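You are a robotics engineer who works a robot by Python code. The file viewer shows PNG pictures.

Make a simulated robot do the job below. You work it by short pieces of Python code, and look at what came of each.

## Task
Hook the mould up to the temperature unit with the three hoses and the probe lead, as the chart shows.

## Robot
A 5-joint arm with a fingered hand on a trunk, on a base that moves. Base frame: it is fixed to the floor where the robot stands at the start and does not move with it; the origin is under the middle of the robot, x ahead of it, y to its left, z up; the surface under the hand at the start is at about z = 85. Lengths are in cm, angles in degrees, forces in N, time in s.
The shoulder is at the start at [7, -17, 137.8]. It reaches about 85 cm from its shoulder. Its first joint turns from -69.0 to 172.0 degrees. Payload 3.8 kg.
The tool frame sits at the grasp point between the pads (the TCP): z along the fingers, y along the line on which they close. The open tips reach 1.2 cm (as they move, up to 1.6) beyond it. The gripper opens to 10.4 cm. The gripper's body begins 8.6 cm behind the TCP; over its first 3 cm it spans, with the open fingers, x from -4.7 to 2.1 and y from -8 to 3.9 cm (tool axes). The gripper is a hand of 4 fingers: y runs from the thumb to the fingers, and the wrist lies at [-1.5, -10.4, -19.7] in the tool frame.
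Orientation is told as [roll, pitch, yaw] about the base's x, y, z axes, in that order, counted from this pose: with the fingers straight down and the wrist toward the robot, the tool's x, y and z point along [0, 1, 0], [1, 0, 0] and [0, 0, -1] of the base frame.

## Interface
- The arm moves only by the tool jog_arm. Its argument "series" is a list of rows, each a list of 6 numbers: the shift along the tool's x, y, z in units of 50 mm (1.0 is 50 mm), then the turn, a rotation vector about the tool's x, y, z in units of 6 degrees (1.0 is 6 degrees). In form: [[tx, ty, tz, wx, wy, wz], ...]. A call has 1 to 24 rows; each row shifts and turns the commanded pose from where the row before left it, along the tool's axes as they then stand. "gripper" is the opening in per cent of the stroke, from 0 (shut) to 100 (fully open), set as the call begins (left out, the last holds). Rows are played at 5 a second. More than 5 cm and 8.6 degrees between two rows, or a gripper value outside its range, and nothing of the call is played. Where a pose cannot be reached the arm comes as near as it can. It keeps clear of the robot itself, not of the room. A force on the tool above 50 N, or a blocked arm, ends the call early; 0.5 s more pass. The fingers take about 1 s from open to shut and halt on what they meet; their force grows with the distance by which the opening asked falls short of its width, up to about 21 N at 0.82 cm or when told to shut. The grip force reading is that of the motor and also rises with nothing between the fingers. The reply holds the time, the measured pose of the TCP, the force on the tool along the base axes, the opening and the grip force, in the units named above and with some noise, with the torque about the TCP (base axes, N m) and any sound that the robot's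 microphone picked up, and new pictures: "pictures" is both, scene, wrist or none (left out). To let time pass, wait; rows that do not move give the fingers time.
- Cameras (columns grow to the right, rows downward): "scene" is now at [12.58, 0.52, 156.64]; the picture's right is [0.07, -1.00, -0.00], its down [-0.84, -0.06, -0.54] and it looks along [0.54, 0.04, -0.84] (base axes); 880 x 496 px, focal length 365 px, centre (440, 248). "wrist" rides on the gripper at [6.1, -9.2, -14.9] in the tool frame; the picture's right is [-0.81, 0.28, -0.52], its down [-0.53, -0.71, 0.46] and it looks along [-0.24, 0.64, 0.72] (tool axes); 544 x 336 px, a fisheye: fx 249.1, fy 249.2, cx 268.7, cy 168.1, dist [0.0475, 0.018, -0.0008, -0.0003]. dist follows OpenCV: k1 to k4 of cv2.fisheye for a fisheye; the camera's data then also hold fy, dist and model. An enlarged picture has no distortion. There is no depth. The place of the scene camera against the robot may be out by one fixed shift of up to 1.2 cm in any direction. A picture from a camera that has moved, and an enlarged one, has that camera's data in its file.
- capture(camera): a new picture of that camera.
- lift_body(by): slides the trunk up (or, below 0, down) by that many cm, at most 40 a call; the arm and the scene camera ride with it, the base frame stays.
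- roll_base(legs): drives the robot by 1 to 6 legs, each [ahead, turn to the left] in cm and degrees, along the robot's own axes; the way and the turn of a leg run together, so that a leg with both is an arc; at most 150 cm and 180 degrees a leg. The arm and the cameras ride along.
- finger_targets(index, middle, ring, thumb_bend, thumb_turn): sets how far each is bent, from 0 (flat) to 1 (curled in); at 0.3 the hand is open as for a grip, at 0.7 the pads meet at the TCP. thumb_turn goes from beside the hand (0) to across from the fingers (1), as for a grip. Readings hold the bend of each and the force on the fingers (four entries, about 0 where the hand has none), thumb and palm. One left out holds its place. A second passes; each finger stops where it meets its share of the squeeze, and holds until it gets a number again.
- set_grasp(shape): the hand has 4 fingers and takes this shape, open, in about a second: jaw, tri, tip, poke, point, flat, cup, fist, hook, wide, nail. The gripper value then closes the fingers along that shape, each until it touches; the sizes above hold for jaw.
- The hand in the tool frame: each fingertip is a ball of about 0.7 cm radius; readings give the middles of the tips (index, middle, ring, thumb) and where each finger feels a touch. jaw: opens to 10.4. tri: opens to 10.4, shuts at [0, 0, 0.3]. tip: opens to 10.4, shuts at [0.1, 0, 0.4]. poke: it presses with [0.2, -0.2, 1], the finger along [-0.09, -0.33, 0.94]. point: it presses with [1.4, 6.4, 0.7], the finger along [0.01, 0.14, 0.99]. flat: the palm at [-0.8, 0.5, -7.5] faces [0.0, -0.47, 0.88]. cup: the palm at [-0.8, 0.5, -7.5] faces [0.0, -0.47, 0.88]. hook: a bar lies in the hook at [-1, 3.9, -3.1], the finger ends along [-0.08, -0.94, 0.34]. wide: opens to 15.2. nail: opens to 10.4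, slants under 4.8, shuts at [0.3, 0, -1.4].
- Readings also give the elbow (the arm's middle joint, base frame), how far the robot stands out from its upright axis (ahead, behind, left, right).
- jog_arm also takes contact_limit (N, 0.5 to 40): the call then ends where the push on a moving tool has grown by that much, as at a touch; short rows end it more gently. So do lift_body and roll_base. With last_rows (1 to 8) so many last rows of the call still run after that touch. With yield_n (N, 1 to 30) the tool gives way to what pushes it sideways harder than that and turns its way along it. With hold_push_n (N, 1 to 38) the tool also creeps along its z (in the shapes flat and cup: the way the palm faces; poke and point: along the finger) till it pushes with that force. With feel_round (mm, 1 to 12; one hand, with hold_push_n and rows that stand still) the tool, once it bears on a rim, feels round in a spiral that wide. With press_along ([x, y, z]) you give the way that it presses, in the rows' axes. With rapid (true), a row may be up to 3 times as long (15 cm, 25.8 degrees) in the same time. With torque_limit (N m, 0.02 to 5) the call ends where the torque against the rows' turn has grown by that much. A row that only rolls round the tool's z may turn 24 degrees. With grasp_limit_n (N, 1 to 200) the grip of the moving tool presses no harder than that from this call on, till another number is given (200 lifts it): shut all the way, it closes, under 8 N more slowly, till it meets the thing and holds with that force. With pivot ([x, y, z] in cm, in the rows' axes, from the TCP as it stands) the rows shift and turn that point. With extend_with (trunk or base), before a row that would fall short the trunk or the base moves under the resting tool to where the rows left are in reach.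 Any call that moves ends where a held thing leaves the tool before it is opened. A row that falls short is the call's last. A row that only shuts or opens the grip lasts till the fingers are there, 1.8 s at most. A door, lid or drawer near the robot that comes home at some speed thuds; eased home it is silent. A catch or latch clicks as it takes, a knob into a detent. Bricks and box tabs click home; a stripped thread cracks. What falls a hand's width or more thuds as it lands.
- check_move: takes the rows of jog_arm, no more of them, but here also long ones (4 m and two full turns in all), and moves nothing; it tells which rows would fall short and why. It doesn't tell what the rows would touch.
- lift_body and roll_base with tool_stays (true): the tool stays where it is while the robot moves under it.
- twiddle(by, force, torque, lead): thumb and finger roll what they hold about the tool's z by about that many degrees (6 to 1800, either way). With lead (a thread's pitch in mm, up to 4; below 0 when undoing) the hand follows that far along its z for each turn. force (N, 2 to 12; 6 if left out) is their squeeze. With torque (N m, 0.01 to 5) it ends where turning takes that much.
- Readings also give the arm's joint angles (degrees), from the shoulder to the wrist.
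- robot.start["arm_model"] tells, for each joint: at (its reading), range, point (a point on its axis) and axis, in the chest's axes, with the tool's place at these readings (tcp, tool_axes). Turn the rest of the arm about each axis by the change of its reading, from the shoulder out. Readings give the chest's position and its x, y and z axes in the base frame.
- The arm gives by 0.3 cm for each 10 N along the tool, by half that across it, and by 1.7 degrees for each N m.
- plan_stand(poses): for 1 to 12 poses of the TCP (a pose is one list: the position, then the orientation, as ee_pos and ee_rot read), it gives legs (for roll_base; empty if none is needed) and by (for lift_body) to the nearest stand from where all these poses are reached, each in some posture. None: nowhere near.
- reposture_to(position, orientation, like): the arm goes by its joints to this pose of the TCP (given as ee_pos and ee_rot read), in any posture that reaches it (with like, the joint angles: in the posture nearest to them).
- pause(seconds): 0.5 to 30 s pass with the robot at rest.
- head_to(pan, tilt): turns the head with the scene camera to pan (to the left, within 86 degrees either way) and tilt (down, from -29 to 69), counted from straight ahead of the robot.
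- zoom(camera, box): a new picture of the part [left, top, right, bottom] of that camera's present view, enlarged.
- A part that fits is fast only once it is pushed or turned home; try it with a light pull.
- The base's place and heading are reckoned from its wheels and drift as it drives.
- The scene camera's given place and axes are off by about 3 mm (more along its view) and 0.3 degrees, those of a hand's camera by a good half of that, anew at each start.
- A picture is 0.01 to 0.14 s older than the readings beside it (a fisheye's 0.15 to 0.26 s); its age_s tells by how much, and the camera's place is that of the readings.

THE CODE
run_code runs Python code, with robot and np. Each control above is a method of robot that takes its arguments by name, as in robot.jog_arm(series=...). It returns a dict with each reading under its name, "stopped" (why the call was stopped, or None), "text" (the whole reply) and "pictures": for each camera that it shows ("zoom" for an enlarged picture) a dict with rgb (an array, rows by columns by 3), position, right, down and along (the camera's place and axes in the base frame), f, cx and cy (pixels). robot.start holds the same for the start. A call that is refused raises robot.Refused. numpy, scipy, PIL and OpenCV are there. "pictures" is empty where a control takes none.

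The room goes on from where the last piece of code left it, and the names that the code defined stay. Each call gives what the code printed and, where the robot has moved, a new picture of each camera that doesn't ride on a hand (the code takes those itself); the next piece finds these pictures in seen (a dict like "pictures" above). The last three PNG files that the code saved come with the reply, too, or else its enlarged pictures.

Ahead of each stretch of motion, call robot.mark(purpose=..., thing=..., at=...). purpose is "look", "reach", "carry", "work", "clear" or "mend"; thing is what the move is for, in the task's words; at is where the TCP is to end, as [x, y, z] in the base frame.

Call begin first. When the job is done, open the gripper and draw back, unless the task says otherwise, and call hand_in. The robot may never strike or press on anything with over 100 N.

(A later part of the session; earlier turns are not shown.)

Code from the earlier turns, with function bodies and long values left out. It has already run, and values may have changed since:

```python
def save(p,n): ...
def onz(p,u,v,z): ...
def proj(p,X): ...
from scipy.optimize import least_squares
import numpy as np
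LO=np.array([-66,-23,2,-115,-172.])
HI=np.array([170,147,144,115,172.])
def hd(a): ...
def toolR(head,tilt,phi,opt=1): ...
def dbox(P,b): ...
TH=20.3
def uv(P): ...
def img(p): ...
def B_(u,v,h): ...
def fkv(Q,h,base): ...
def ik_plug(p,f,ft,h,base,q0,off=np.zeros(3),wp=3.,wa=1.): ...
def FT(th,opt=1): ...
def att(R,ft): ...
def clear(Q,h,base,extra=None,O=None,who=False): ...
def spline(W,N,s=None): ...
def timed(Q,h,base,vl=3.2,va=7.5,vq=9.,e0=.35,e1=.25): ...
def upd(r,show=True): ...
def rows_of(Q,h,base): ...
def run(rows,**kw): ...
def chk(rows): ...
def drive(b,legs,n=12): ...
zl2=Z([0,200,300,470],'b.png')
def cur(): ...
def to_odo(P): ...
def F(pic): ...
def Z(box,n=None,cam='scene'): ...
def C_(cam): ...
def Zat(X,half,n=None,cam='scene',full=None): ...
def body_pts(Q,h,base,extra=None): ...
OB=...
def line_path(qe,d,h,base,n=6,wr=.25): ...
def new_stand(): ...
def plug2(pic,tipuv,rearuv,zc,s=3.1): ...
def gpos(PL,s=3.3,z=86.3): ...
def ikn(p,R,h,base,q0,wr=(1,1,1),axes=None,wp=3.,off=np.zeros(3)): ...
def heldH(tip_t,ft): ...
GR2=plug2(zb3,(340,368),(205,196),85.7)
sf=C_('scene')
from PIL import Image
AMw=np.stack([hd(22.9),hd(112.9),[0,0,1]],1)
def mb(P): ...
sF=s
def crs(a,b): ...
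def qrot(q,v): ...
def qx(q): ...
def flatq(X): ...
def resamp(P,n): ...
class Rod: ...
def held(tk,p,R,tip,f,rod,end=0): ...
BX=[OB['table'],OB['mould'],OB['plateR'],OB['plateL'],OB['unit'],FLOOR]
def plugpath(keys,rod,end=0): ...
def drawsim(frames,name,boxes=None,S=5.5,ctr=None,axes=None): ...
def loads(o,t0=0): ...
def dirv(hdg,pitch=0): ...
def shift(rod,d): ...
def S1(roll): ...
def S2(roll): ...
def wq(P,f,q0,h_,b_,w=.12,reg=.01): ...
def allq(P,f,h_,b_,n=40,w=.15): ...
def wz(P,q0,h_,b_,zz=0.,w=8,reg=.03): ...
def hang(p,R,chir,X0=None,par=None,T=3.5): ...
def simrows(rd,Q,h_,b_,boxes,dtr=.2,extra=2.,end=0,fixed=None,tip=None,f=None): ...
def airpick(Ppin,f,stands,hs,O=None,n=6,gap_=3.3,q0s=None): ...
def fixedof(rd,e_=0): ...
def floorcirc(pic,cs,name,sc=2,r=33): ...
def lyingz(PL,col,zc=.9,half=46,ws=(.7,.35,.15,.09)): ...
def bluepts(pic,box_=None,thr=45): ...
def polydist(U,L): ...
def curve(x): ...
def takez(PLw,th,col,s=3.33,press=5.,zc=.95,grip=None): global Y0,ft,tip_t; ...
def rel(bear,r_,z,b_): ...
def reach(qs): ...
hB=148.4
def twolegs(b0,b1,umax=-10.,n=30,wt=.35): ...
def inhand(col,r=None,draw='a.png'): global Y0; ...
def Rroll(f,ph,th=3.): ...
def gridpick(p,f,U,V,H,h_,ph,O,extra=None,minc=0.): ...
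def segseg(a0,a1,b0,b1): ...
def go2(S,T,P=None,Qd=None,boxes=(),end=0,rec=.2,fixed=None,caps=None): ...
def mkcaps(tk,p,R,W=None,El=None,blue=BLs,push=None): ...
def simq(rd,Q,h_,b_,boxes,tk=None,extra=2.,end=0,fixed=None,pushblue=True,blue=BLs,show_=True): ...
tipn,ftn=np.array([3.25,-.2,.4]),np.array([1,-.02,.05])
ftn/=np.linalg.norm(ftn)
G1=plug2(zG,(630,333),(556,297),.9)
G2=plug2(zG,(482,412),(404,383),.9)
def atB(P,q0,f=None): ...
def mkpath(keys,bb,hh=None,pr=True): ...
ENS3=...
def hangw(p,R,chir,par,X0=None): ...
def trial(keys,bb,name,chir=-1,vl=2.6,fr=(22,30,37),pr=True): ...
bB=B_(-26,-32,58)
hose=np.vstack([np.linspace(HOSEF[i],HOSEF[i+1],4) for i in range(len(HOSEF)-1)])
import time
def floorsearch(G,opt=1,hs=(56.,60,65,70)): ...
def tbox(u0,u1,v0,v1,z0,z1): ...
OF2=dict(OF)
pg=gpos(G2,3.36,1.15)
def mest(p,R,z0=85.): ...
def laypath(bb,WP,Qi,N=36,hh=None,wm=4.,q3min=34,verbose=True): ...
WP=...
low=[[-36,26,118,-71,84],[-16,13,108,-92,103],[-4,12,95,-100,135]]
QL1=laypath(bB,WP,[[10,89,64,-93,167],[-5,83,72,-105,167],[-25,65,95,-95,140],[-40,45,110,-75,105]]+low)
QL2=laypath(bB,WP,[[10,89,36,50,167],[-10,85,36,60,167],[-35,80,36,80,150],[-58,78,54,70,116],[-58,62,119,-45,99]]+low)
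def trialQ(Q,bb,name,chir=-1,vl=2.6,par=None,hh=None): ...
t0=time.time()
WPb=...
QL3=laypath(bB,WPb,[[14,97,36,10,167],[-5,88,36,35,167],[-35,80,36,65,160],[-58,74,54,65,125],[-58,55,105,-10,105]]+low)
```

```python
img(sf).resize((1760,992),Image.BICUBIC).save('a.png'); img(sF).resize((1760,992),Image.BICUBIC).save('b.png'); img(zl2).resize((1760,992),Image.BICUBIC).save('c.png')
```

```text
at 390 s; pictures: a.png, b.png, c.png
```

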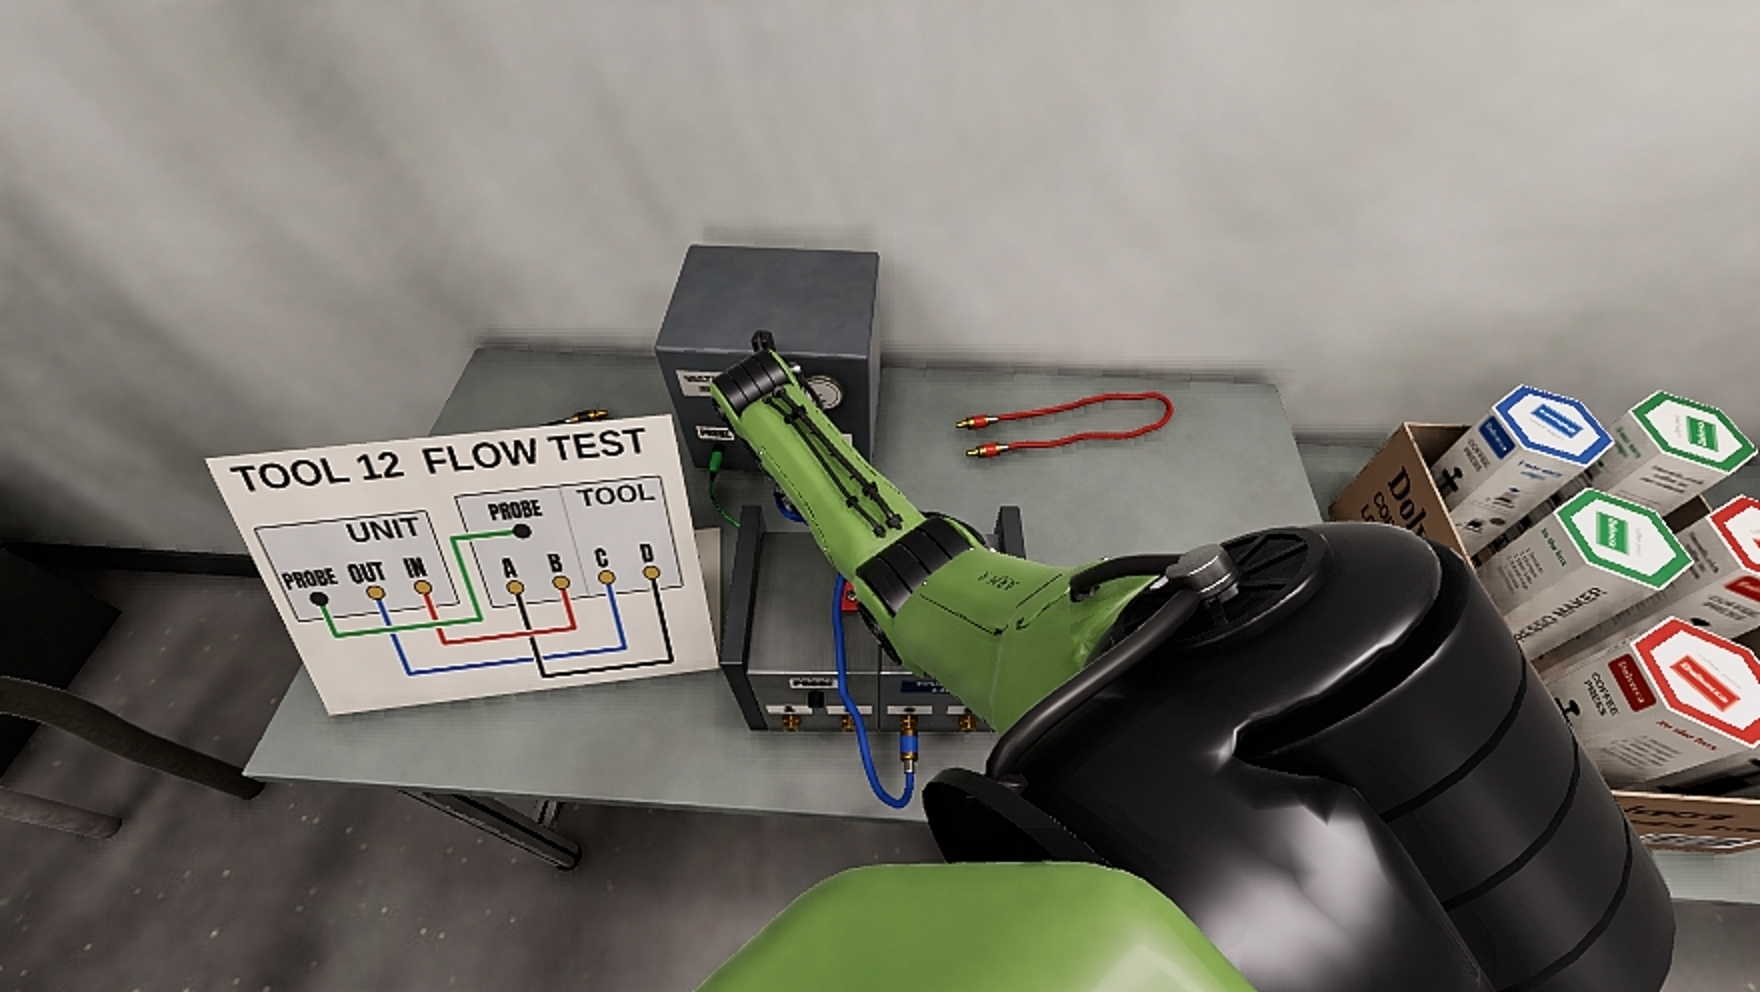

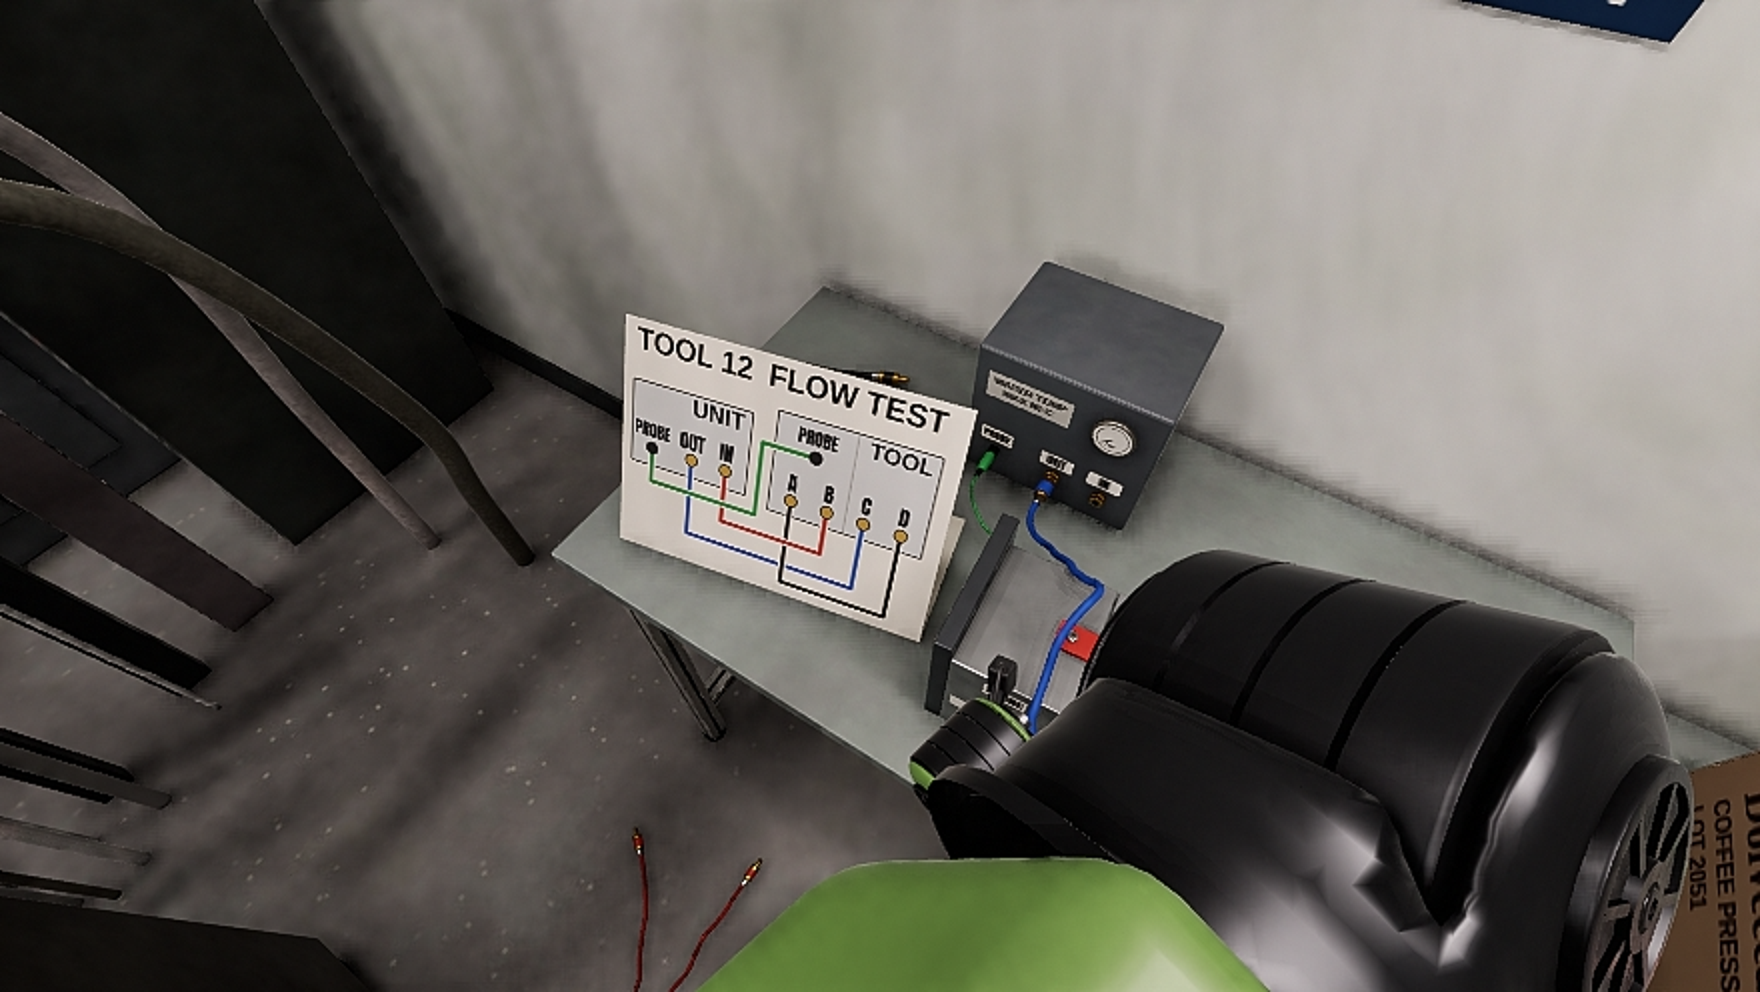

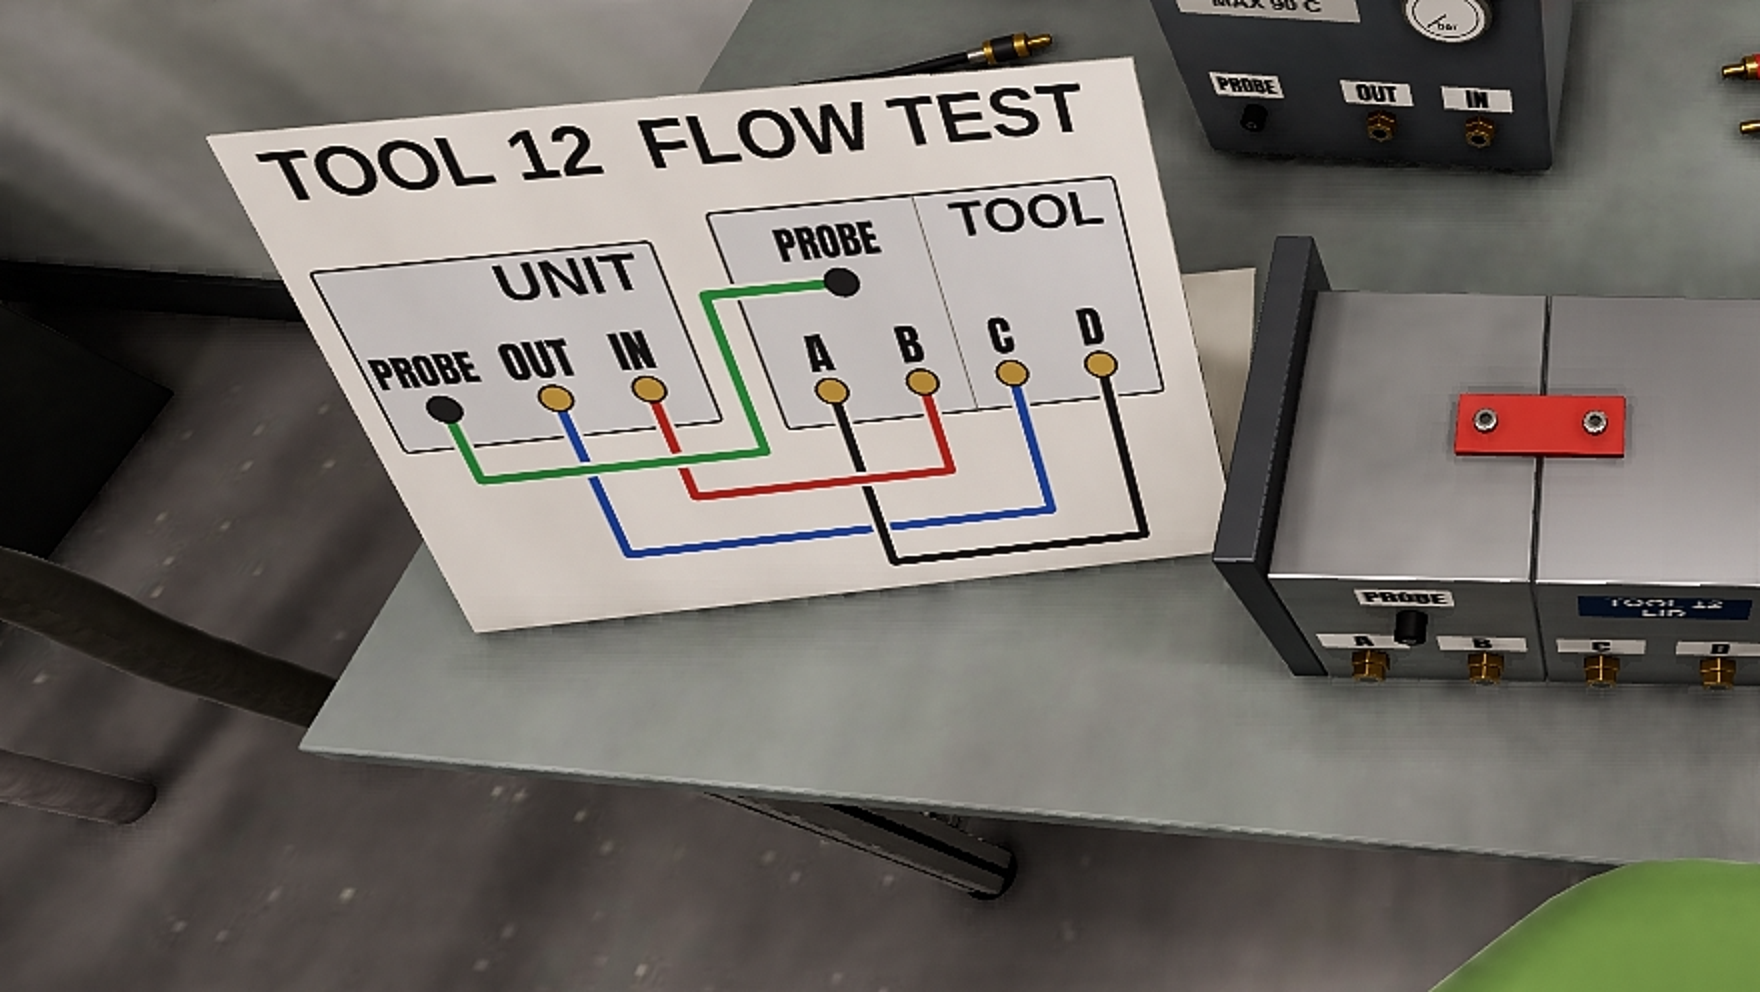

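```python
G_=np.stack(np.meshgrid(np.arange(0,70,5.),np.arange(60,125,5.),np.arange(36,131,6.),np.arange(-105,106,10.),np.arange(107,168,10.),indexing='ij'),-1).reshape(-1,5)
p,R,k=fkv(G_,hB,bB); my,mz=mest(p,R); pu=np.stack([p[:,:2]@hd(TH)[:2],p[:,:2]@hd(TH+90)[:2]],1); r_=np.hypot(pu[:,0]+26,pu[:,1]+32)
for name,m in (('high',(p[:,2]>174)&(r_<72)),('side',(p[:,2]>155)&(r_<80)&(pu[:,1]<-45))):
    c=np.where(m,np.abs(my)+.3*np.abs(mz)+.002*np.abs(G_[:,3]-20),99); print(name)
    for i in np.argsort(c)[:12]: print(G_[i],pu[i].round(0),p[i,2].round(0),r_[i].round(0),my[i].round(1),mz[i].round(1),att(R[i],ftn))
TL3=trialQ(QL3,bB,'a.png')
```

```text
high
[  65.  100.  102. -105.  117.] [ 41. -56.] 181.0 71.0 0.0 0.0 [45.6 89.7  nan]
[  50.  120.   84. -105.  127.] [ 35. -69.] 187.0 71.0 -0.0 -0.0 [-125.3   89.5    nan]
[  65.   75.  114. -105.  117.] [ 45. -34.] 175.0 71.0 -0.0 0.0 [-139.3   89.6    nan]
[  65.   90.  108. -105.  117.] [ 43. -47.] 179.0 71.0 -0.0 0.1 [139.2  88.7  -3.3]
[  65.  110.   96. -105.  117.] [ 36. -65.] 184.0 71.0 0.0 -0.1 [-66.1  88.2   nan]
[  60.  120.   90. -105.  117.] [ 31. -71.] 187.0 69.0 0.1 0.1 [20.5 88.6 19.4]
[  45.  120.   84. -105.  127.] [ 37. -66.] 187.0 71.0 -0.0 0.3 [ 81.1  85.5 -48.2]
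[  50.  115.   90. -105.  127.] [ 39. -63.] 185.0 72.0 -0.1 0.2 [107.   87.5 -28.6]
[  60.  115.   96. -105.  117.] [ 34. -65.] 186.0 69.0 -0.0 0.3 [ 96.7  86.3 -43.2]
[  65.  115.   96. -105.  117.] [ 33. -68.] 186.0 69.0 -0.1 -0.1 [-140.5   88.1    nan]
[  60.  105.  102. -105.  117.] [ 40. -57.] 183.0 70.0 0.0 0.4 [ 98.6  84.4 -52.8]
[  55.  120.   84. -105.  127.] [ 33. -71.] 186.0 71.0 -0.0 -0.4 [-104.    84.5    nan]
side
[ 55. 100.  90. -95. 127.] [ 48. -56.] 180.0 78.0 0.0 0.0 [89.8 90.   nan]
[ 65. 105.  90. -95. 117.] [ 42. -64.] 183.0 75.0 -0.0 -0.0 [-145.1   89.7    nan]
[  20.  120.   54. -105.  147.] [ 42. -70.] 184.0 78.0 -0.0 0.0 [67.9 89.8  nan]
[ 60. 120.  72. -85. 117.] [ 35. -79.] 188.0 77.0 -0.0 0.1 [ 88.6  88.2 -20.9]
[  65.  100.  102. -105.  117.] [ 41. -56.] 181.0 71.0 0.0 0.0 [45.6 89.7  nan]
[  55.  105.   96. -105.  127.] [ 43. -58.] 181.0 73.0 -0.0 -0.1 [-83.2  89.1   nan]
[  50.  120.   84. -105.  127.] [ 35. -69.] 187.0 71.0 -0.0 -0.0 [-125.3   89.5    nan]
[ 65. 110.  78. -85. 117.] [ 42. -72.] 184.0 79.0 -0.1 -0.0 [-140.8   89.     nan]
[  30.  110.   78. -105.  147.] [ 48. -59.] 179.0 79.0 -0.0 0.0 [119.8  89.4   nan]
[ 65. 115.  84. -95. 117.] [ 36. -73.] 185.0 74.0 0.0 -0.2 [-90.9  87.7   nan]
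[ 50. 115.  78. -95. 127.] [ 41. -69.] 185.0 77.0 0.0 0.1 [68.6 88.6 -6.9]
[  35.  120.   72. -105.  137.] [ 40. -67.] 186.0 75.0 0.0 0.1 [48.5 89.1 24.3]
  pitch min [ 0.   0.  -0.3 -0.1 -0.1 -0.2 -0.2 -0.2 -0.6 -0.3 -0.3 -0.3] max [1.4 1.4 2.  1.8 1.6 1.5 1.6 1.7 1.6 1.4 1.5 1.6] last [0.6 0.7 0.7 0.7 0.6 0.7 0.7 0.7 0.6 0.6 0.6 0.6] | yaw max [1.9 2.4 2.6 2.6 2.3 2.7 2.9 2.6 3.1 3.1 3.1 3.3] last [-0.9 -1.4 -1.3 -1.2 -1.1 -1.3 -1.5 -1.2 -1.6 -1.2 -1.4 -1.5]
  other plug [((16, -32, 86), 7, 0), ((16, -31, 86), -3, 0), ((12, -33, 86), -15, 0), ((15, -33, 86), 7, 0), ((17, -31, 86), 10, 0), ((16, -31, 86), -1, 0), ((16, -31, 86), 2, 0), ((15, -31, 86), 19, 0), ((16, -31, 86), 0, 0), ((20, -29, 86), 9, 0), ((17, -31, 86), 9, 0), ((17, -30, 86), 8, 0)]
56
at 390 s; pictures: a.png
```

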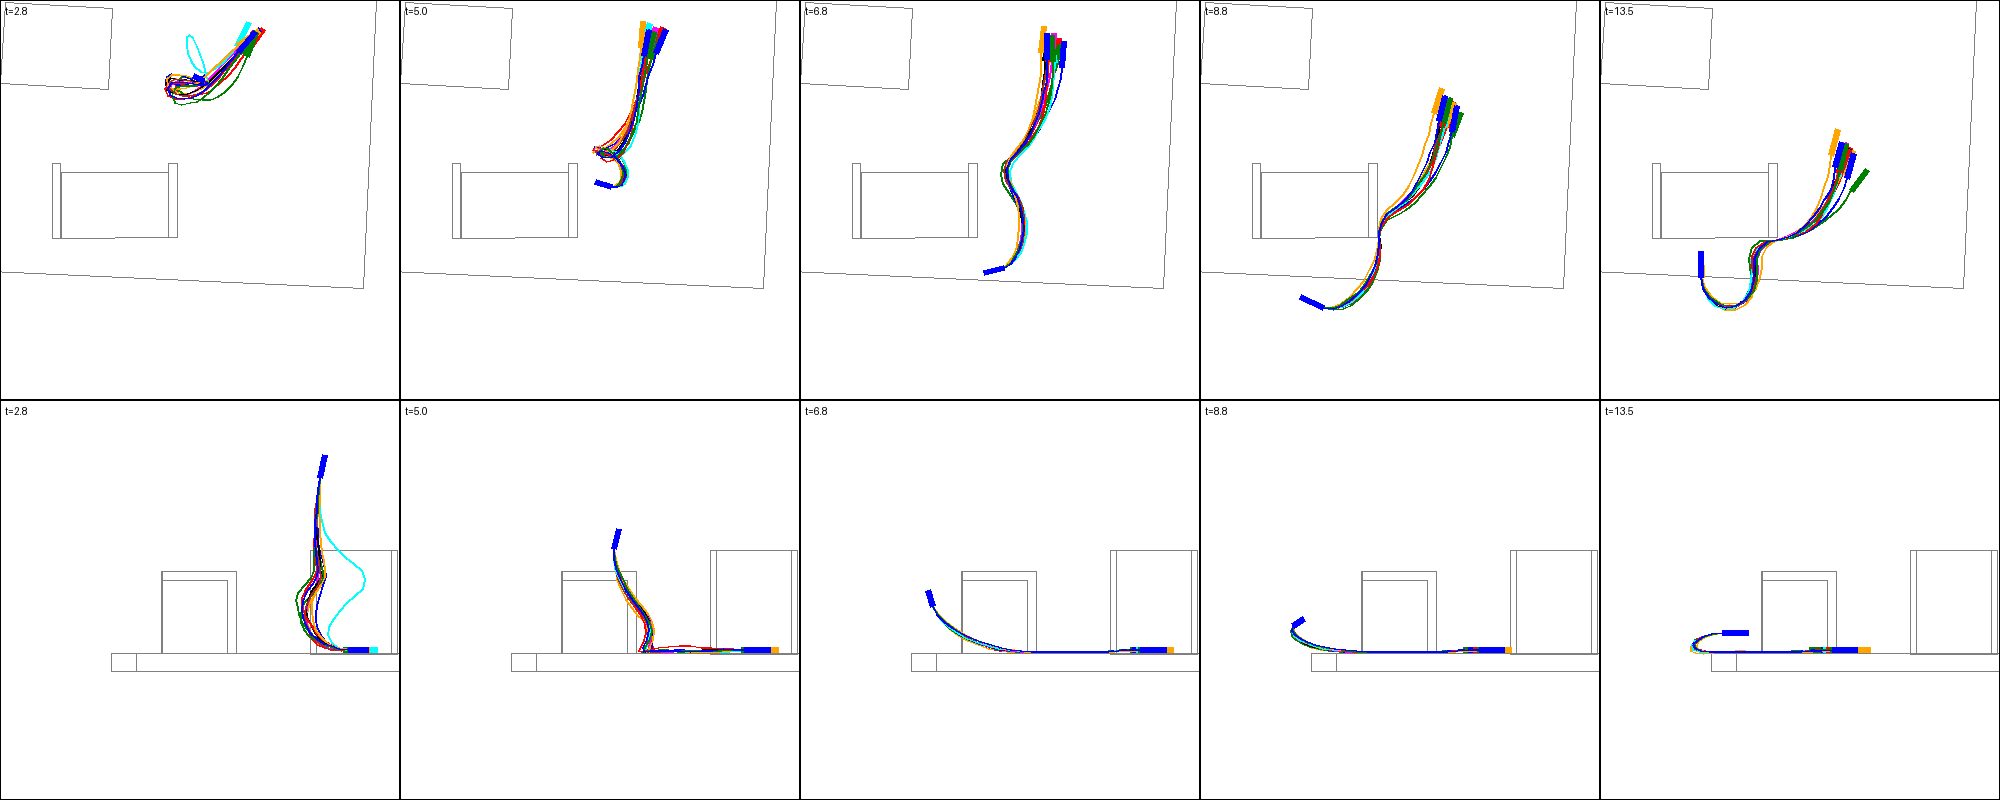

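```python
m=(p[:,2]>170)&(r_<74)&(G_[:,3]>-20); c=np.where(m,np.abs(my)+.3*np.abs(mz),99)
for i in np.argsort(c)[:8]: print(G_[i],pu[i].round(0),p[i,2].round(0),r_[i].round(0),my[i].round(1),mz[i].round(1),att(R[i],ftn))
q,h,b=cur(); bF=B_(-31,7,282); 
for h_ in (62,63,64,65,66,67): 
    qq=ik_plug(pg,hd(G2[1]),FT(3.5),h_,bF,np.array([-53,36,46,44,42.])); print(h_,qq.round(0),att(fkv(qq,h_,bF)[1],FT(3.5)))
bt=bF.copy(); bt[2]=b[2]+((bt[2]-b[2]+180)%360-180)
legs=twolegs(b,bt,umax=-18); print(legs); Bs=drive(b,legs); print(np.array([[*uv(x),x[2]-TH] for x in Bs[::3]]).round(0))
print(min(np.hypot(*(hose-np.array(uv(x))).T).min() for x in Bs))
```

```text
[ 20. 100.  96.  -5. 167.] [ 42. -10.] 172.0 72.0 -0.0 2.3 [-158.2   58.7  -75.2]
[ 20. 100. 108. -15. 167.] [37. -6.] 171.0 68.0 0.0 2.3 [-157.5   58.3  -75.3]
[ 25.  95.  96.  15. 167.] [35. -9.] 172.0 65.0 0.0 2.6 [-138.6   54.9  -76.2]
[ 25.  95.  66.  45. 167.] [ 45. -20.] 172.0 72.0 0.0 2.6 [-138.6   54.9  -76.2]
[ 20. 100. 102. -15. 167.] [41. -9.] 172.0 71.0 -0.1 2.3 [-159.7   59.5  -74.7]
[ 20. 100.  90.   5. 167.] [ 43. -11.] 172.0 72.0 0.1 2.4 [-156.7   58.   -75.3]
[ 25.  95.  84.  25. 167.] [ 40. -13.] 173.0 69.0 -0.0 2.5 [-139.3   55.3  -76.1]
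[ 25.  95. 114.  -5. 167.] [28. -5.] 171.0 60.0 -0.0 2.5 [-139.3   55.3  -76.1]
62 [-64.  45.  65.  25.  53.] [25.3  0.3 11.2]
63 [-61.  43.  62.  27.  51.] [25.2  0.   9.2]
64 [-58.  40.  55.  33.  48.] [25.2  0.   5.9]
65 [-53.  37.  46.  42.  45.] [25.2  0.   1.5]
66 [-46.  34.  33.  53.  41.] [24.9 -0.5 -3.8]
67 [-44.  33.  32.  51.  40.] [24.2 -1.4 -3.3]
[[  8.76  74.63]
 [-28.44  54.87]]
[[-30. -18. 153.]
 [-32. -17. 171.]
 [-35. -17. 190.]
 [-37. -18. 208.]
 [-38. -19. 227.]
 [-34. -14. 241.]
 [-31.  -7. 255.]
 [-30.  -0. 268.]
 [-31.   7. 282.]]
38.47318022166097
at 390 s; pictures: none, as the robot has not moved
```

```python
robot.mark(purpose='mend',thing='red hose (dropped on the floor)',at=to_odo(pg))
r=upd(robot.roll_base(legs=[[float(x) for x in l] for l in legs])); new_stand(); q,h,b=cur(); print(uv(b),b[2]-TH)
s=C_('scene'); save(s,'s.png'); w=C_('wrist'); save(w,'w.png')
```

```text
t 395.8 stop None pos [-32.87, -32.07, 95.88] rot [1.0, 39.5, 148.9] F [0.8, -0.3, 0.3] gap 0.0 gf 20.9 q [-38.5  -0.4 130.3 -89.2 157.3] base [-31.88  -4.85 -54.12] h 148.13
[-31.6    7.13] -75.59004669657052
at 396 s; pictures: scene, s.png, w.png
```

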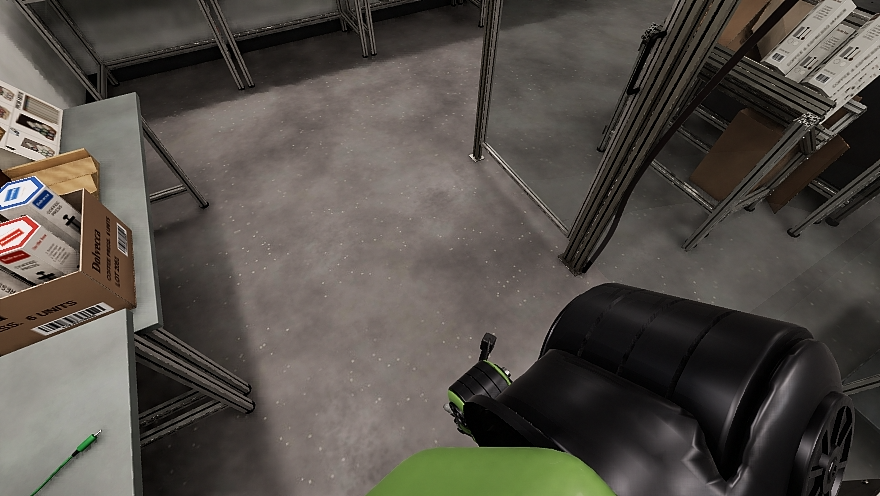

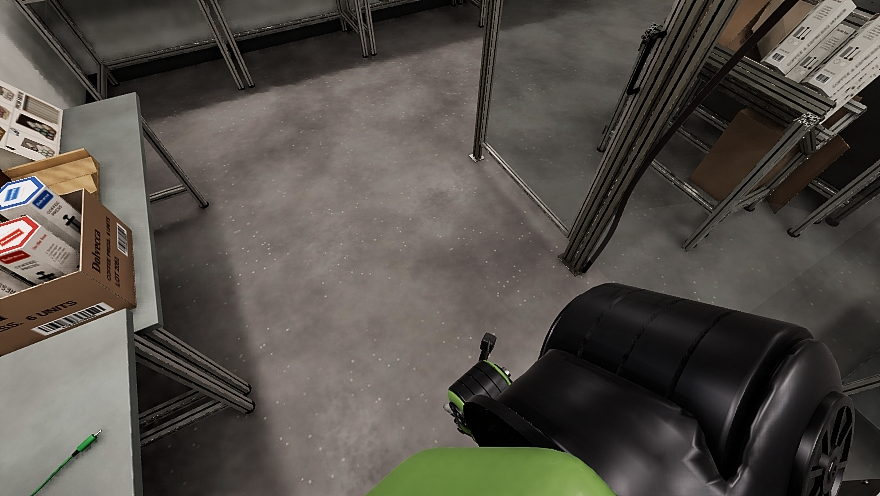

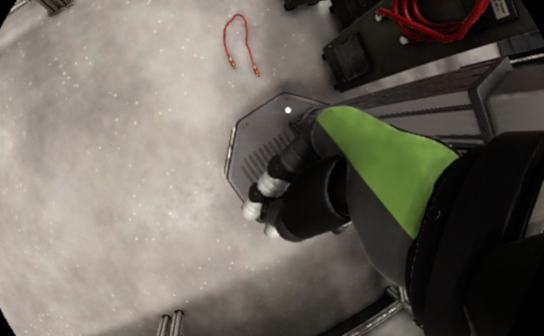

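```python
for px in ((572,265),(478,158),(250,405),(690,247)): print(px,uv(onz(F(s),*px,0)).round(0))
print('green tip',onz(F(s),101,430,85.7))
zW=Z([205,5,285,85],'a.png','wrist'); print(proj(F(zW),np.array([G2[0],G1[0]])))
for px in ((130,305),(80,187)): print([ (z_,uv(onz(F(s),*px,z_)).round(0)) for z_ in (85,103)])
```

```text
(572, 265) [-144.  -70.]
(478, 158) [-140. -167.]
(250, 405) [ 25. -71.]
(690, 247) [-212.  -51.]
green tip [ 37.04 -34.59  85.7 ]
[[255.94 451.59]
 [381.76 508.81]]
[(85, array([ 18., -74.])), (103, array([  7., -59.]))]
[(85, array([  33., -126.])), (103, array([  18., -100.]))]
at 396 s; pictures: a.png
```

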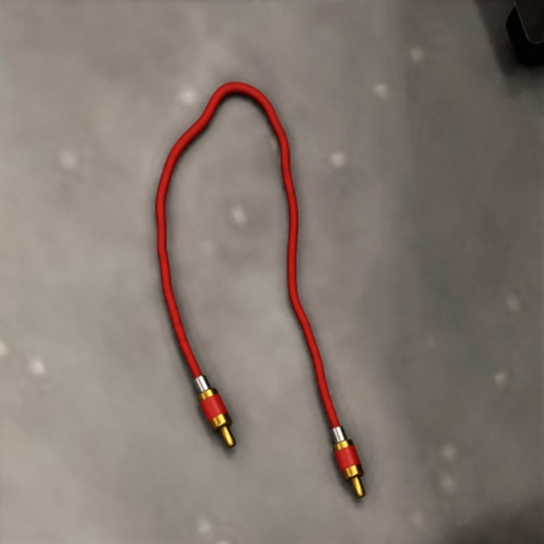

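```python
G2=plug2(zW,(232,447),(199,378),.85); G1=plug2(zW,(362,498),(336,428),.85); print(G2,G1)
pg=gpos(G2,3.36,1.15); q,h,b=cur()
for h_ in (62,63,64,65,66,67): 
    qq=ik_plug(pg,hd(G2[1]),FT(3.5),h_,b,np.array([-53,36,46,44,42.])); print(h_,qq.round(0),att(fkv(qq,h_,b)[1],FT(3.5)),'|',[(x.round(0),att(fkv(x,h_,b)[1],FT(3.5))) for x in [ikn(pg,toolR(G2[1],3.5,0.,1),h_,b,qq)]])
```

```text
(array([-72.95, -26.63,   0.85]), np.float64(27.309041417349242), np.float64(5.858011443591485)) (array([-69.75, -15.74,   0.85]), np.float64(22.50122080387827), np.float64(5.949662558152024))
62 [-64.  45.  65.  25.  54.] [27.3  0.1 11.5] | [(array([-55.,  40.,  46.,  46.,  48.]), array([29.1,  2.8,  0.7]))]
63 [-61.  43.  60.  29.  51.] [27.3  0.   8.6] | [(array([-54.,  39.,  45.,  46.,  47.]), array([28.5,  1.9,  0.5]))]
64 [-57.  40.  53.  36.  48.] [27.3  0.   5.1] | [(array([-52.,  38.,  43.,  46.,  46.]), array([27.9,  0.9,  0.2]))]
65 [-50.  36.  41.  46.  44.] [27.3 -0.  -0.4] | [(array([-51.,  37.,  42.,  46.,  45.]), array([27.3, -0. , -0. ]))]
66 [-45.  34.  32.  52.  42.] [26.8 -0.8 -3.3] | [(array([-49.,  35.,  40.,  46.,  43.]), array([26.7, -1. , -0.2]))]
67 [-44.  33.  32.  51.  41.] [26.1 -1.7 -2.8] | [(array([-47.,  34.,  37.,  46.,  42.]), array([26.1, -1.9, -0.4]))]
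at 396 s; pictures: none, as the robot has not moved
```

```python
hF=65.; qg=ikn(pg,toolR(G2[1],3.5,0.,1),hF,b,np.array([-51,37,42,46,45.])); Lp=line_path(qg,[0,0,8],hF,b); qpre=Lp[0]; print(qpre.round(0),att(fkv(qpre,hF,b)[1],FT(3.5)))
Qd=timed(spline([q,qpre],20),h,b,vl=4,va=8,vq=10); print(len(Qd)); chk(rows_of(Qd,h,b))
OFx={k:v for k,v in OF2.items() if k!='floor'}
print(clear(Qd,h,b,O=OFx).min(),[round(float(clear(qpre,x,b,O=OFx)),1) for x in (148,120,100,80,65)])
p,R,k=fkv(Qd,h,np.zeros(3)); print(np.c_[p,k['W'],k['El']][::3].round(0))
```

```text
[-64.  47.  52.  54.  56.] [33.9 11.6  1. ]
23
every row is in reach
fingertips at the last pose, as now bent (base frame): [[-74.5, -29.0, 92.2], [-76.6, -29.7, 92.2], [-79.0, -31.8, 98.0], [-75.0, -30.3, 92.5]]
19.46927179945347 [23.0, 21.2, 21.2, 21.2, 21.2]
[[ 21. -17.  96.  17. -17. 118. -12. -17. 120.]
 [ 21. -19.  91.  14. -19. 113. -13. -20. 121.]
 [ 18. -23.  87.   9. -23. 107. -15. -24. 123.]
 [ 13. -28.  84.   4. -28. 104. -15. -28. 125.]
 [  8. -33.  83.  -2. -35. 102. -15. -32. 128.]
 [  2. -39.  84.  -8. -42. 103. -15. -36. 130.]
 [ -2. -45.  87. -13. -50. 107. -14. -39. 133.]
 [ -5. -49.  91. -15. -55. 110. -13. -41. 135.]]
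at 396 s; pictures: scene
```

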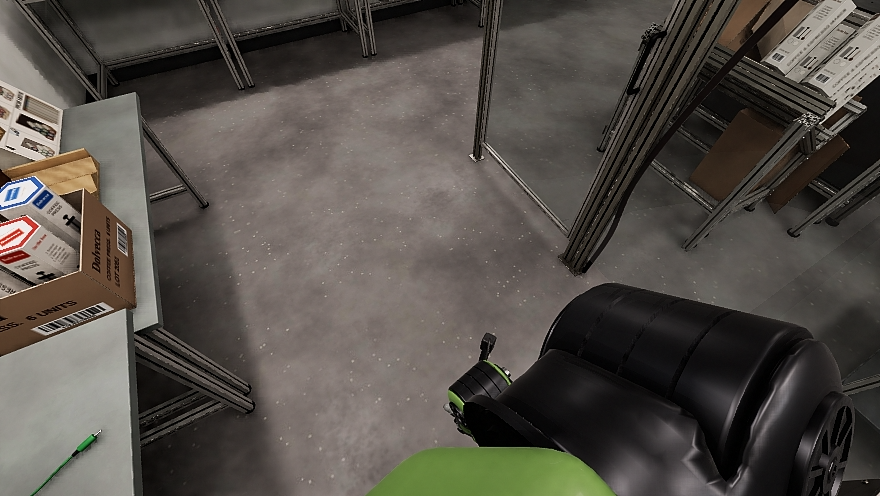

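```python
qpre=line_path(qg,[0,0,3],hF,b)[0]; print(qpre.round(0),att(fkv(qpre,hF,b)[1],FT(3.5)))
Qd=timed(spline([q,qpre],20),h,b,vl=4,va=8,vq=10)
robot.mark(purpose='mend',thing='red hose (dropped on the floor)',at=to_odo(pg))
r=run(rows_of(Qd,h,b),gripper=30)
if not r['stopped']:
    r=upd(robot.lift_body(by=-40)); q,h,b=cur()
    if not r['stopped']: r=upd(robot.lift_body(by=float(max(-40,70.5-h))))
q,h,b=cur(); print(fkv(q,h,b)[0]); w=C_('wrist'); save(w,'w.png'); zW=Zat(G2[0]-2.6*hd(G2[1]),70,'b.png','wrist',w); print(proj(F(zW),np.array([G2[0],G2[0]-5.8*hd(G2[1])])))
```

```text
[-57.  41.  49.  46.  49.] [29.7  3.9  1. ]
t 400.6 stop None pos [-75.39, -29.69, 87.35] rot [7.6, 1.0, -59.3] F [0.6, 0.4, -0.5] gap 3.04 gf 0.1 q [-56.9  40.8  48.2  46.3  49.3] base [-31.9   -4.91 -54.13] h 148.17
    ["joints allow a turn about the tool's z of: [0.0, 0.0]"]
t 405.6 stop None pos [-75.34, -29.86, 47.47] rot [7.3, 0.9, -59.4] F [0.7, 0.1, 0.7] gap 3.04 gf 0.1 q [-56.6  40.6  48.   46.2  49.2] base [-31.91  -4.88 -54.13] h 108.45
t 410.3 stop None pos [-75.38, -29.72, 9.44] rot [7.3, 0.9, -59.4] F [-0.1, -0.7, 0.2] gap 3.04 gf 0.0 q [-56.6  40.6  48.   46.2  49.3] base [-31.93  -4.85 -54.13] h 70.39
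[-76.11 -28.19   9.42]
[[218.77 201.64]
 [387.87 290.27]]
at 410 s; pictures: scene, w.png, b.png
```

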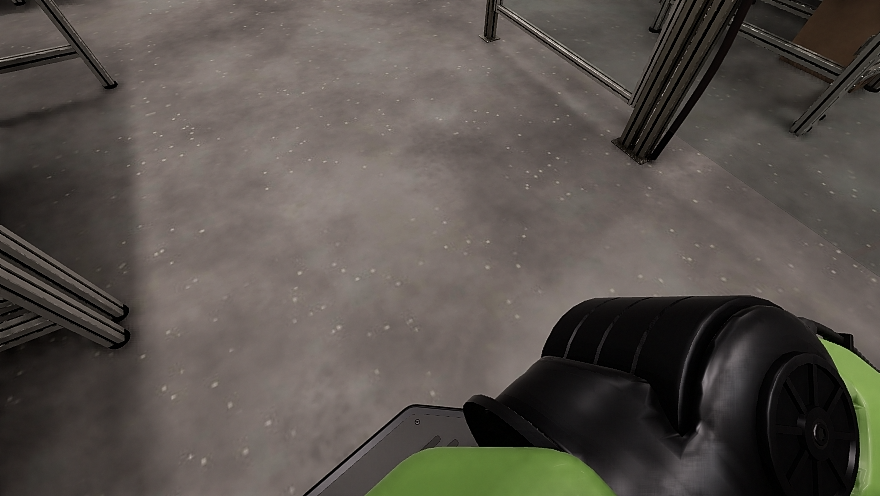

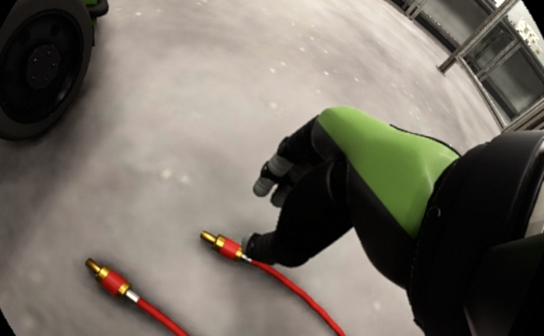

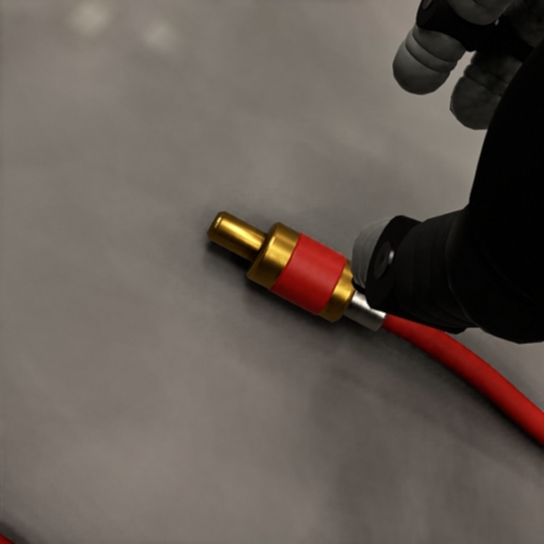

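```python
PL0=plug2(zW,(213,225),(381,316),.88); print(PL0)
PLw=lyingz(PL0,'red',zc=.88); print(PLw)
pg=gpos(PLw,3.36,1.1)
for h_ in (64,64.5,65,65.5,66): 
    qq=ik_plug(pg,hd(PLw[1]),FT(3.5),h_,b,np.array([-53,36,46,44,42.])); print(h_,qq.round(0),att(fkv(qq,h_,b)[1],FT(3.5)))
```

```text
(array([-73.46, -26.1 ,   0.88]), np.float64(26.323997988377016), np.float64(5.692814961542856))
  edges {'sil': 40, 'band': 52, 'tip': 5} med res 0.005 cm sd depth 0.042
plug [-73.39 -26.12   0.89] 27.2 0.021 cam-fk [ 0.07  0.1  -0.03] in tool [ 2.17 -0.26  8.85]
(array([-73.46, -26.22,   0.93]), np.float64(27.167605000870967))
64 [-56.  39.  50.  38.  48.] [27.2  0.   4.6]
64.5 [-53.  38.  45.  43.  46.] [27.2  0.   2. ]
65 [-47.  35.  33.  53.  43.] [27.1 -0.1 -3. ]
65.5 [-46.  35.  33.  53.  42.] [26.8 -0.5 -2.8]
66 [-46.  34.  32.  52.  42.] [26.5 -1.  -2.6]
at 410 s; pictures: a.png
```

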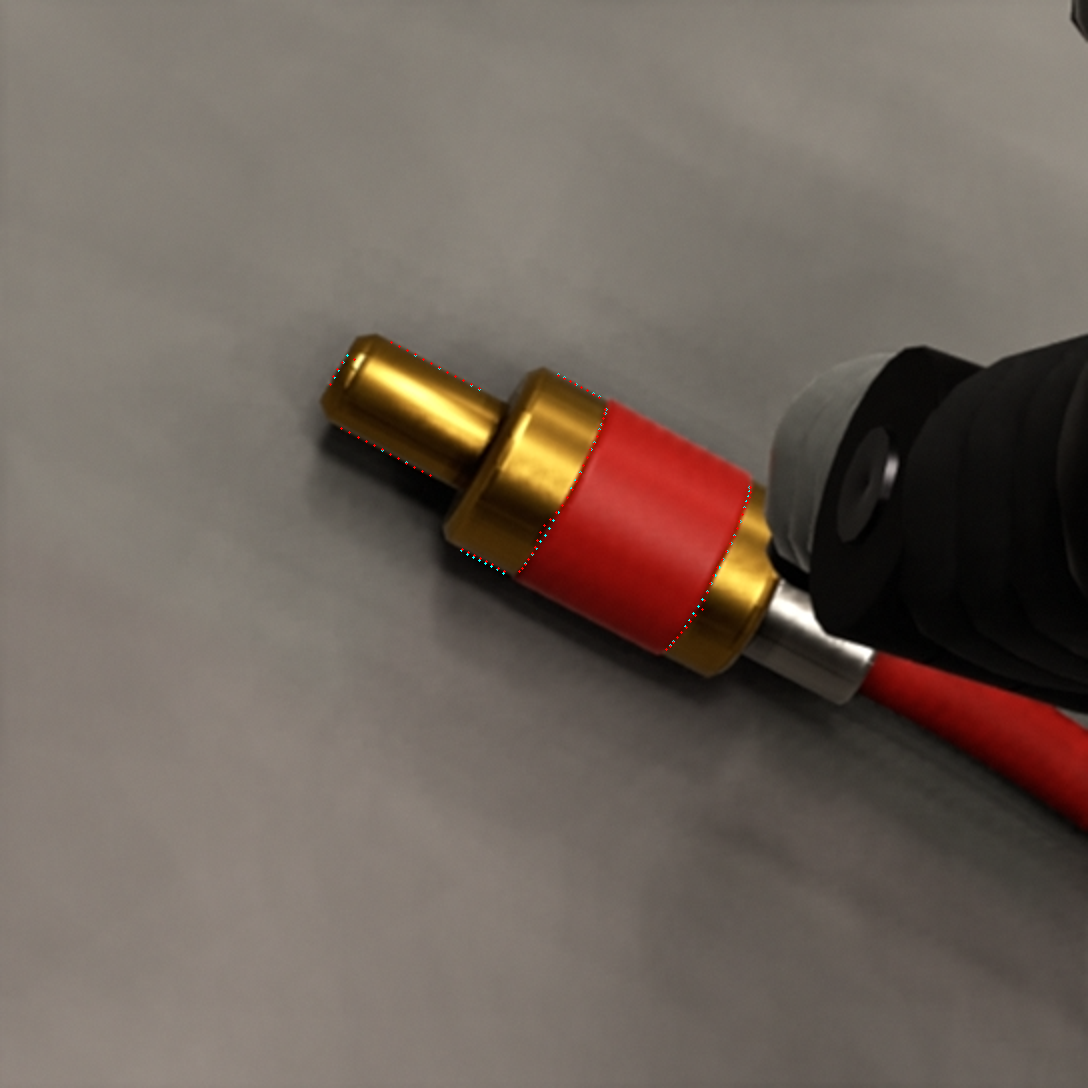

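```python
hF=64.7; qg=ikn(pg,toolR(PLw[1],3.5,0.,1),hF,b,np.array([-51,37,42,46,45.])); print(qg.round(1),att(fkv(qg,hF,b)[1],FT(3.5)))
qH=np.array([30,110,78,-103,147.])
def liftpath(q0,qe,Qi,hh,bb,z0=0.,N=30,rmin=45.,O=None,verbose=True):
    Wq=np.array([1,1,.8,.6,.45]); p0,R0_,_=fkv(q0,hh,bb); ex=heldH(tipn,ftn)
    def f(x):
        Q=np.vstack([q0,x.reshape(-1,5),qe]); P,r_,p,R=body_pts(Q,hh,bb,ex); my,mz=mest(p,R,z0); fz=(R@ftn)[:,2]; al=np.arcsin(np.clip(fz,0,1)); dz=p[:,2]-p0[2]; rr=np.linalg.norm(p[:,:2]-bb[:2],axis=1)
        r=[.5*(np.diff(Q,2,axis=0)*Wq).ravel(),.08*(np.diff(Q,axis=0)*Wq).ravel(),1.2*np.diff(p,2,axis=0).ravel(),5*np.maximum(np.abs(my)-.8,0),1.5*np.maximum(np.abs(mz)-1.2,0),np.maximum(2.5*np.sin(al)+14*(1-np.cos(al))+1.5*al-dz,0)*2,.7*np.maximum(rmin-rr,0),
           1.5*(p[1]-p0-[0,0,1.8]),.5*np.maximum(Q[:,2]-125,0),3*np.maximum(np.minimum(.15*np.arange(N)**1.5,4)+z0-(P[...,2]-r_).min(-1)-.3,0)]
        if O: r.append(2*np.maximum(np.minimum(3,.4*np.arange(N))[:,None]-np.stack([dbox(P,b_)-r_ for b_ in O.values()],-1).min(-1),0).ravel())
        return np.concatenate(r)
    Qi=spline([q0]+list(Qi)+[qe],N)[1:-1]; lo=np.tile(LO+5,N-2); hi=np.tile(HI-5,N-2); lo[2::5]=34
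    r=least_squares(f,np.clip(Qi.ravel(),lo+.1,hi-.1),bounds=(lo,hi),max_nfev=60); Q=np.vstack([q0,r.x.reshape(-1,5),qe]); p,R,k=fkv(Q,hh,bb); my,mz=mest(p,R,z0)
    if verbose:
        print('cost',round(r.cost,1))
        for i in list(range(0,6))+list(range(6,N,2))+[N-1]: print(i,Q[i].round(0),np.r_[uv(p[i]),p[i,2]].round(0),'r',np.linalg.norm(p[i,:2]-bb[:2]).round(0),att(R[i],ftn),'My %.1f Mz %.1f'%(my[i],mz[i]))
    return Q
QU=liftpath(qg,qH,[[-48,45,65,45,90],[-35,52,75,40,135],[-10,70,75,0,165],[15,95,78,-65,160]],hF,b)
```

```text
[-50.7  36.5  40.4  46.8  44.6] [27.2  0.1  0. ]
cost 12.9
0 [-51.  37.  40.  47.  45.] [-81.   0.   1.] r 50.0 [28.4  0.7  0. ] My 0.2 Mz 0.0
1 [-51.  38.  39.  50.  57.] [-82.  -0.   3.] r 50.0 [20.4  8.2  0.3] My 0.3 Mz -0.0
2 [-51.  40.  39.  51.  69.] [-82.  -2.   4.] r 51.0 [12.5 15.   1.5] My 0.3 Mz -0.0
3 [-50.  42.  38.  52.  81.] [-83.  -4.   5.] r 52.0 [ 4.5 21.   3.5] My 0.4 Mz -0.0
4 [-48.  44.  37.  52.  92.] [-84.  -7.   6.] r 54.0 [-3.8 26.3  6. ] My 0.4 Mz -0.0
5 [-46.  46.  36.  52. 102.] [-85. -11.   7.] r 56.0 [-12.2  30.8   8.8] My 0.5 Mz -0.1
6 [-43.  48.  35.  50. 113.] [-86. -15.   8.] r 59.0 [-20.8  34.8  11.7] My 0.5 Mz -0.1
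8 [-37.  52.  34.  45. 131.] [-89. -23.  11.] r 65.0 [-38.2  41.8  17.5] My 0.6 Mz -0.2
10 [-29.  56.  34.  37. 147.] [-92. -32.  15.] r 72.0 [-55.8  48.4  23.1] My 0.7 Mz -0.3
12 [-20.  59.  34.  26. 159.] [-96. -41.  20.] r 80.0 [-73.1  55.1  28.8] My 0.8 Mz -0.4
14 [-12.  62.  36.  13. 165.] [-99. -48.  26.] r 87.0 [-88.1  61.3  32.9] My 0.9 Mz -0.5
16 [ -4.  66.  40.  -2. 167.] [-103.  -52.   33.] r 93.0 [-96.6  66.6  30.7] My 0.8 Mz -0.4
18 [  3.  70.  45. -20. 167.] [-106.  -55.   42.] r 97.0 [-103.8   71.2   26.9] My 0.8 Mz -0.3
20 [  9.  75.  51. -38. 167.] [-108.  -55.   51.] r 98.0 [-114.6   75.6   26.7] My 0.7 Mz -0.3
22 [ 14.  81.  58. -56. 165.] [-109.  -52.   61.] r 98.0 [-124.3   79.5   26.3] My 0.8 Mz -0.3
24 [ 19.  88.  64. -73. 161.] [-109.  -48.   71.] r 95.0 [-126.4   82.7   19.5] My 0.5 Mz -0.1
26 [ 23.  96.  70. -88. 156.] [-107.  -41.   81.] r 90.0 [-121.5   85.6    9.7] My 0.3 Mz 0.0
28 [ 28. 105.  76. -99. 150.] [-104.  -33.   91.] r 83.0 [-86.2  88.5   0.3] My 0.1 Mz 0.1
29 [  30.  110.   78. -103.  147.] [-102.  -29.   95.] r 79.0 [-4.3 88.3 -2. ] My -0.1 Mz 0.1
at 410 s; pictures: none, as the robot has not moved
```

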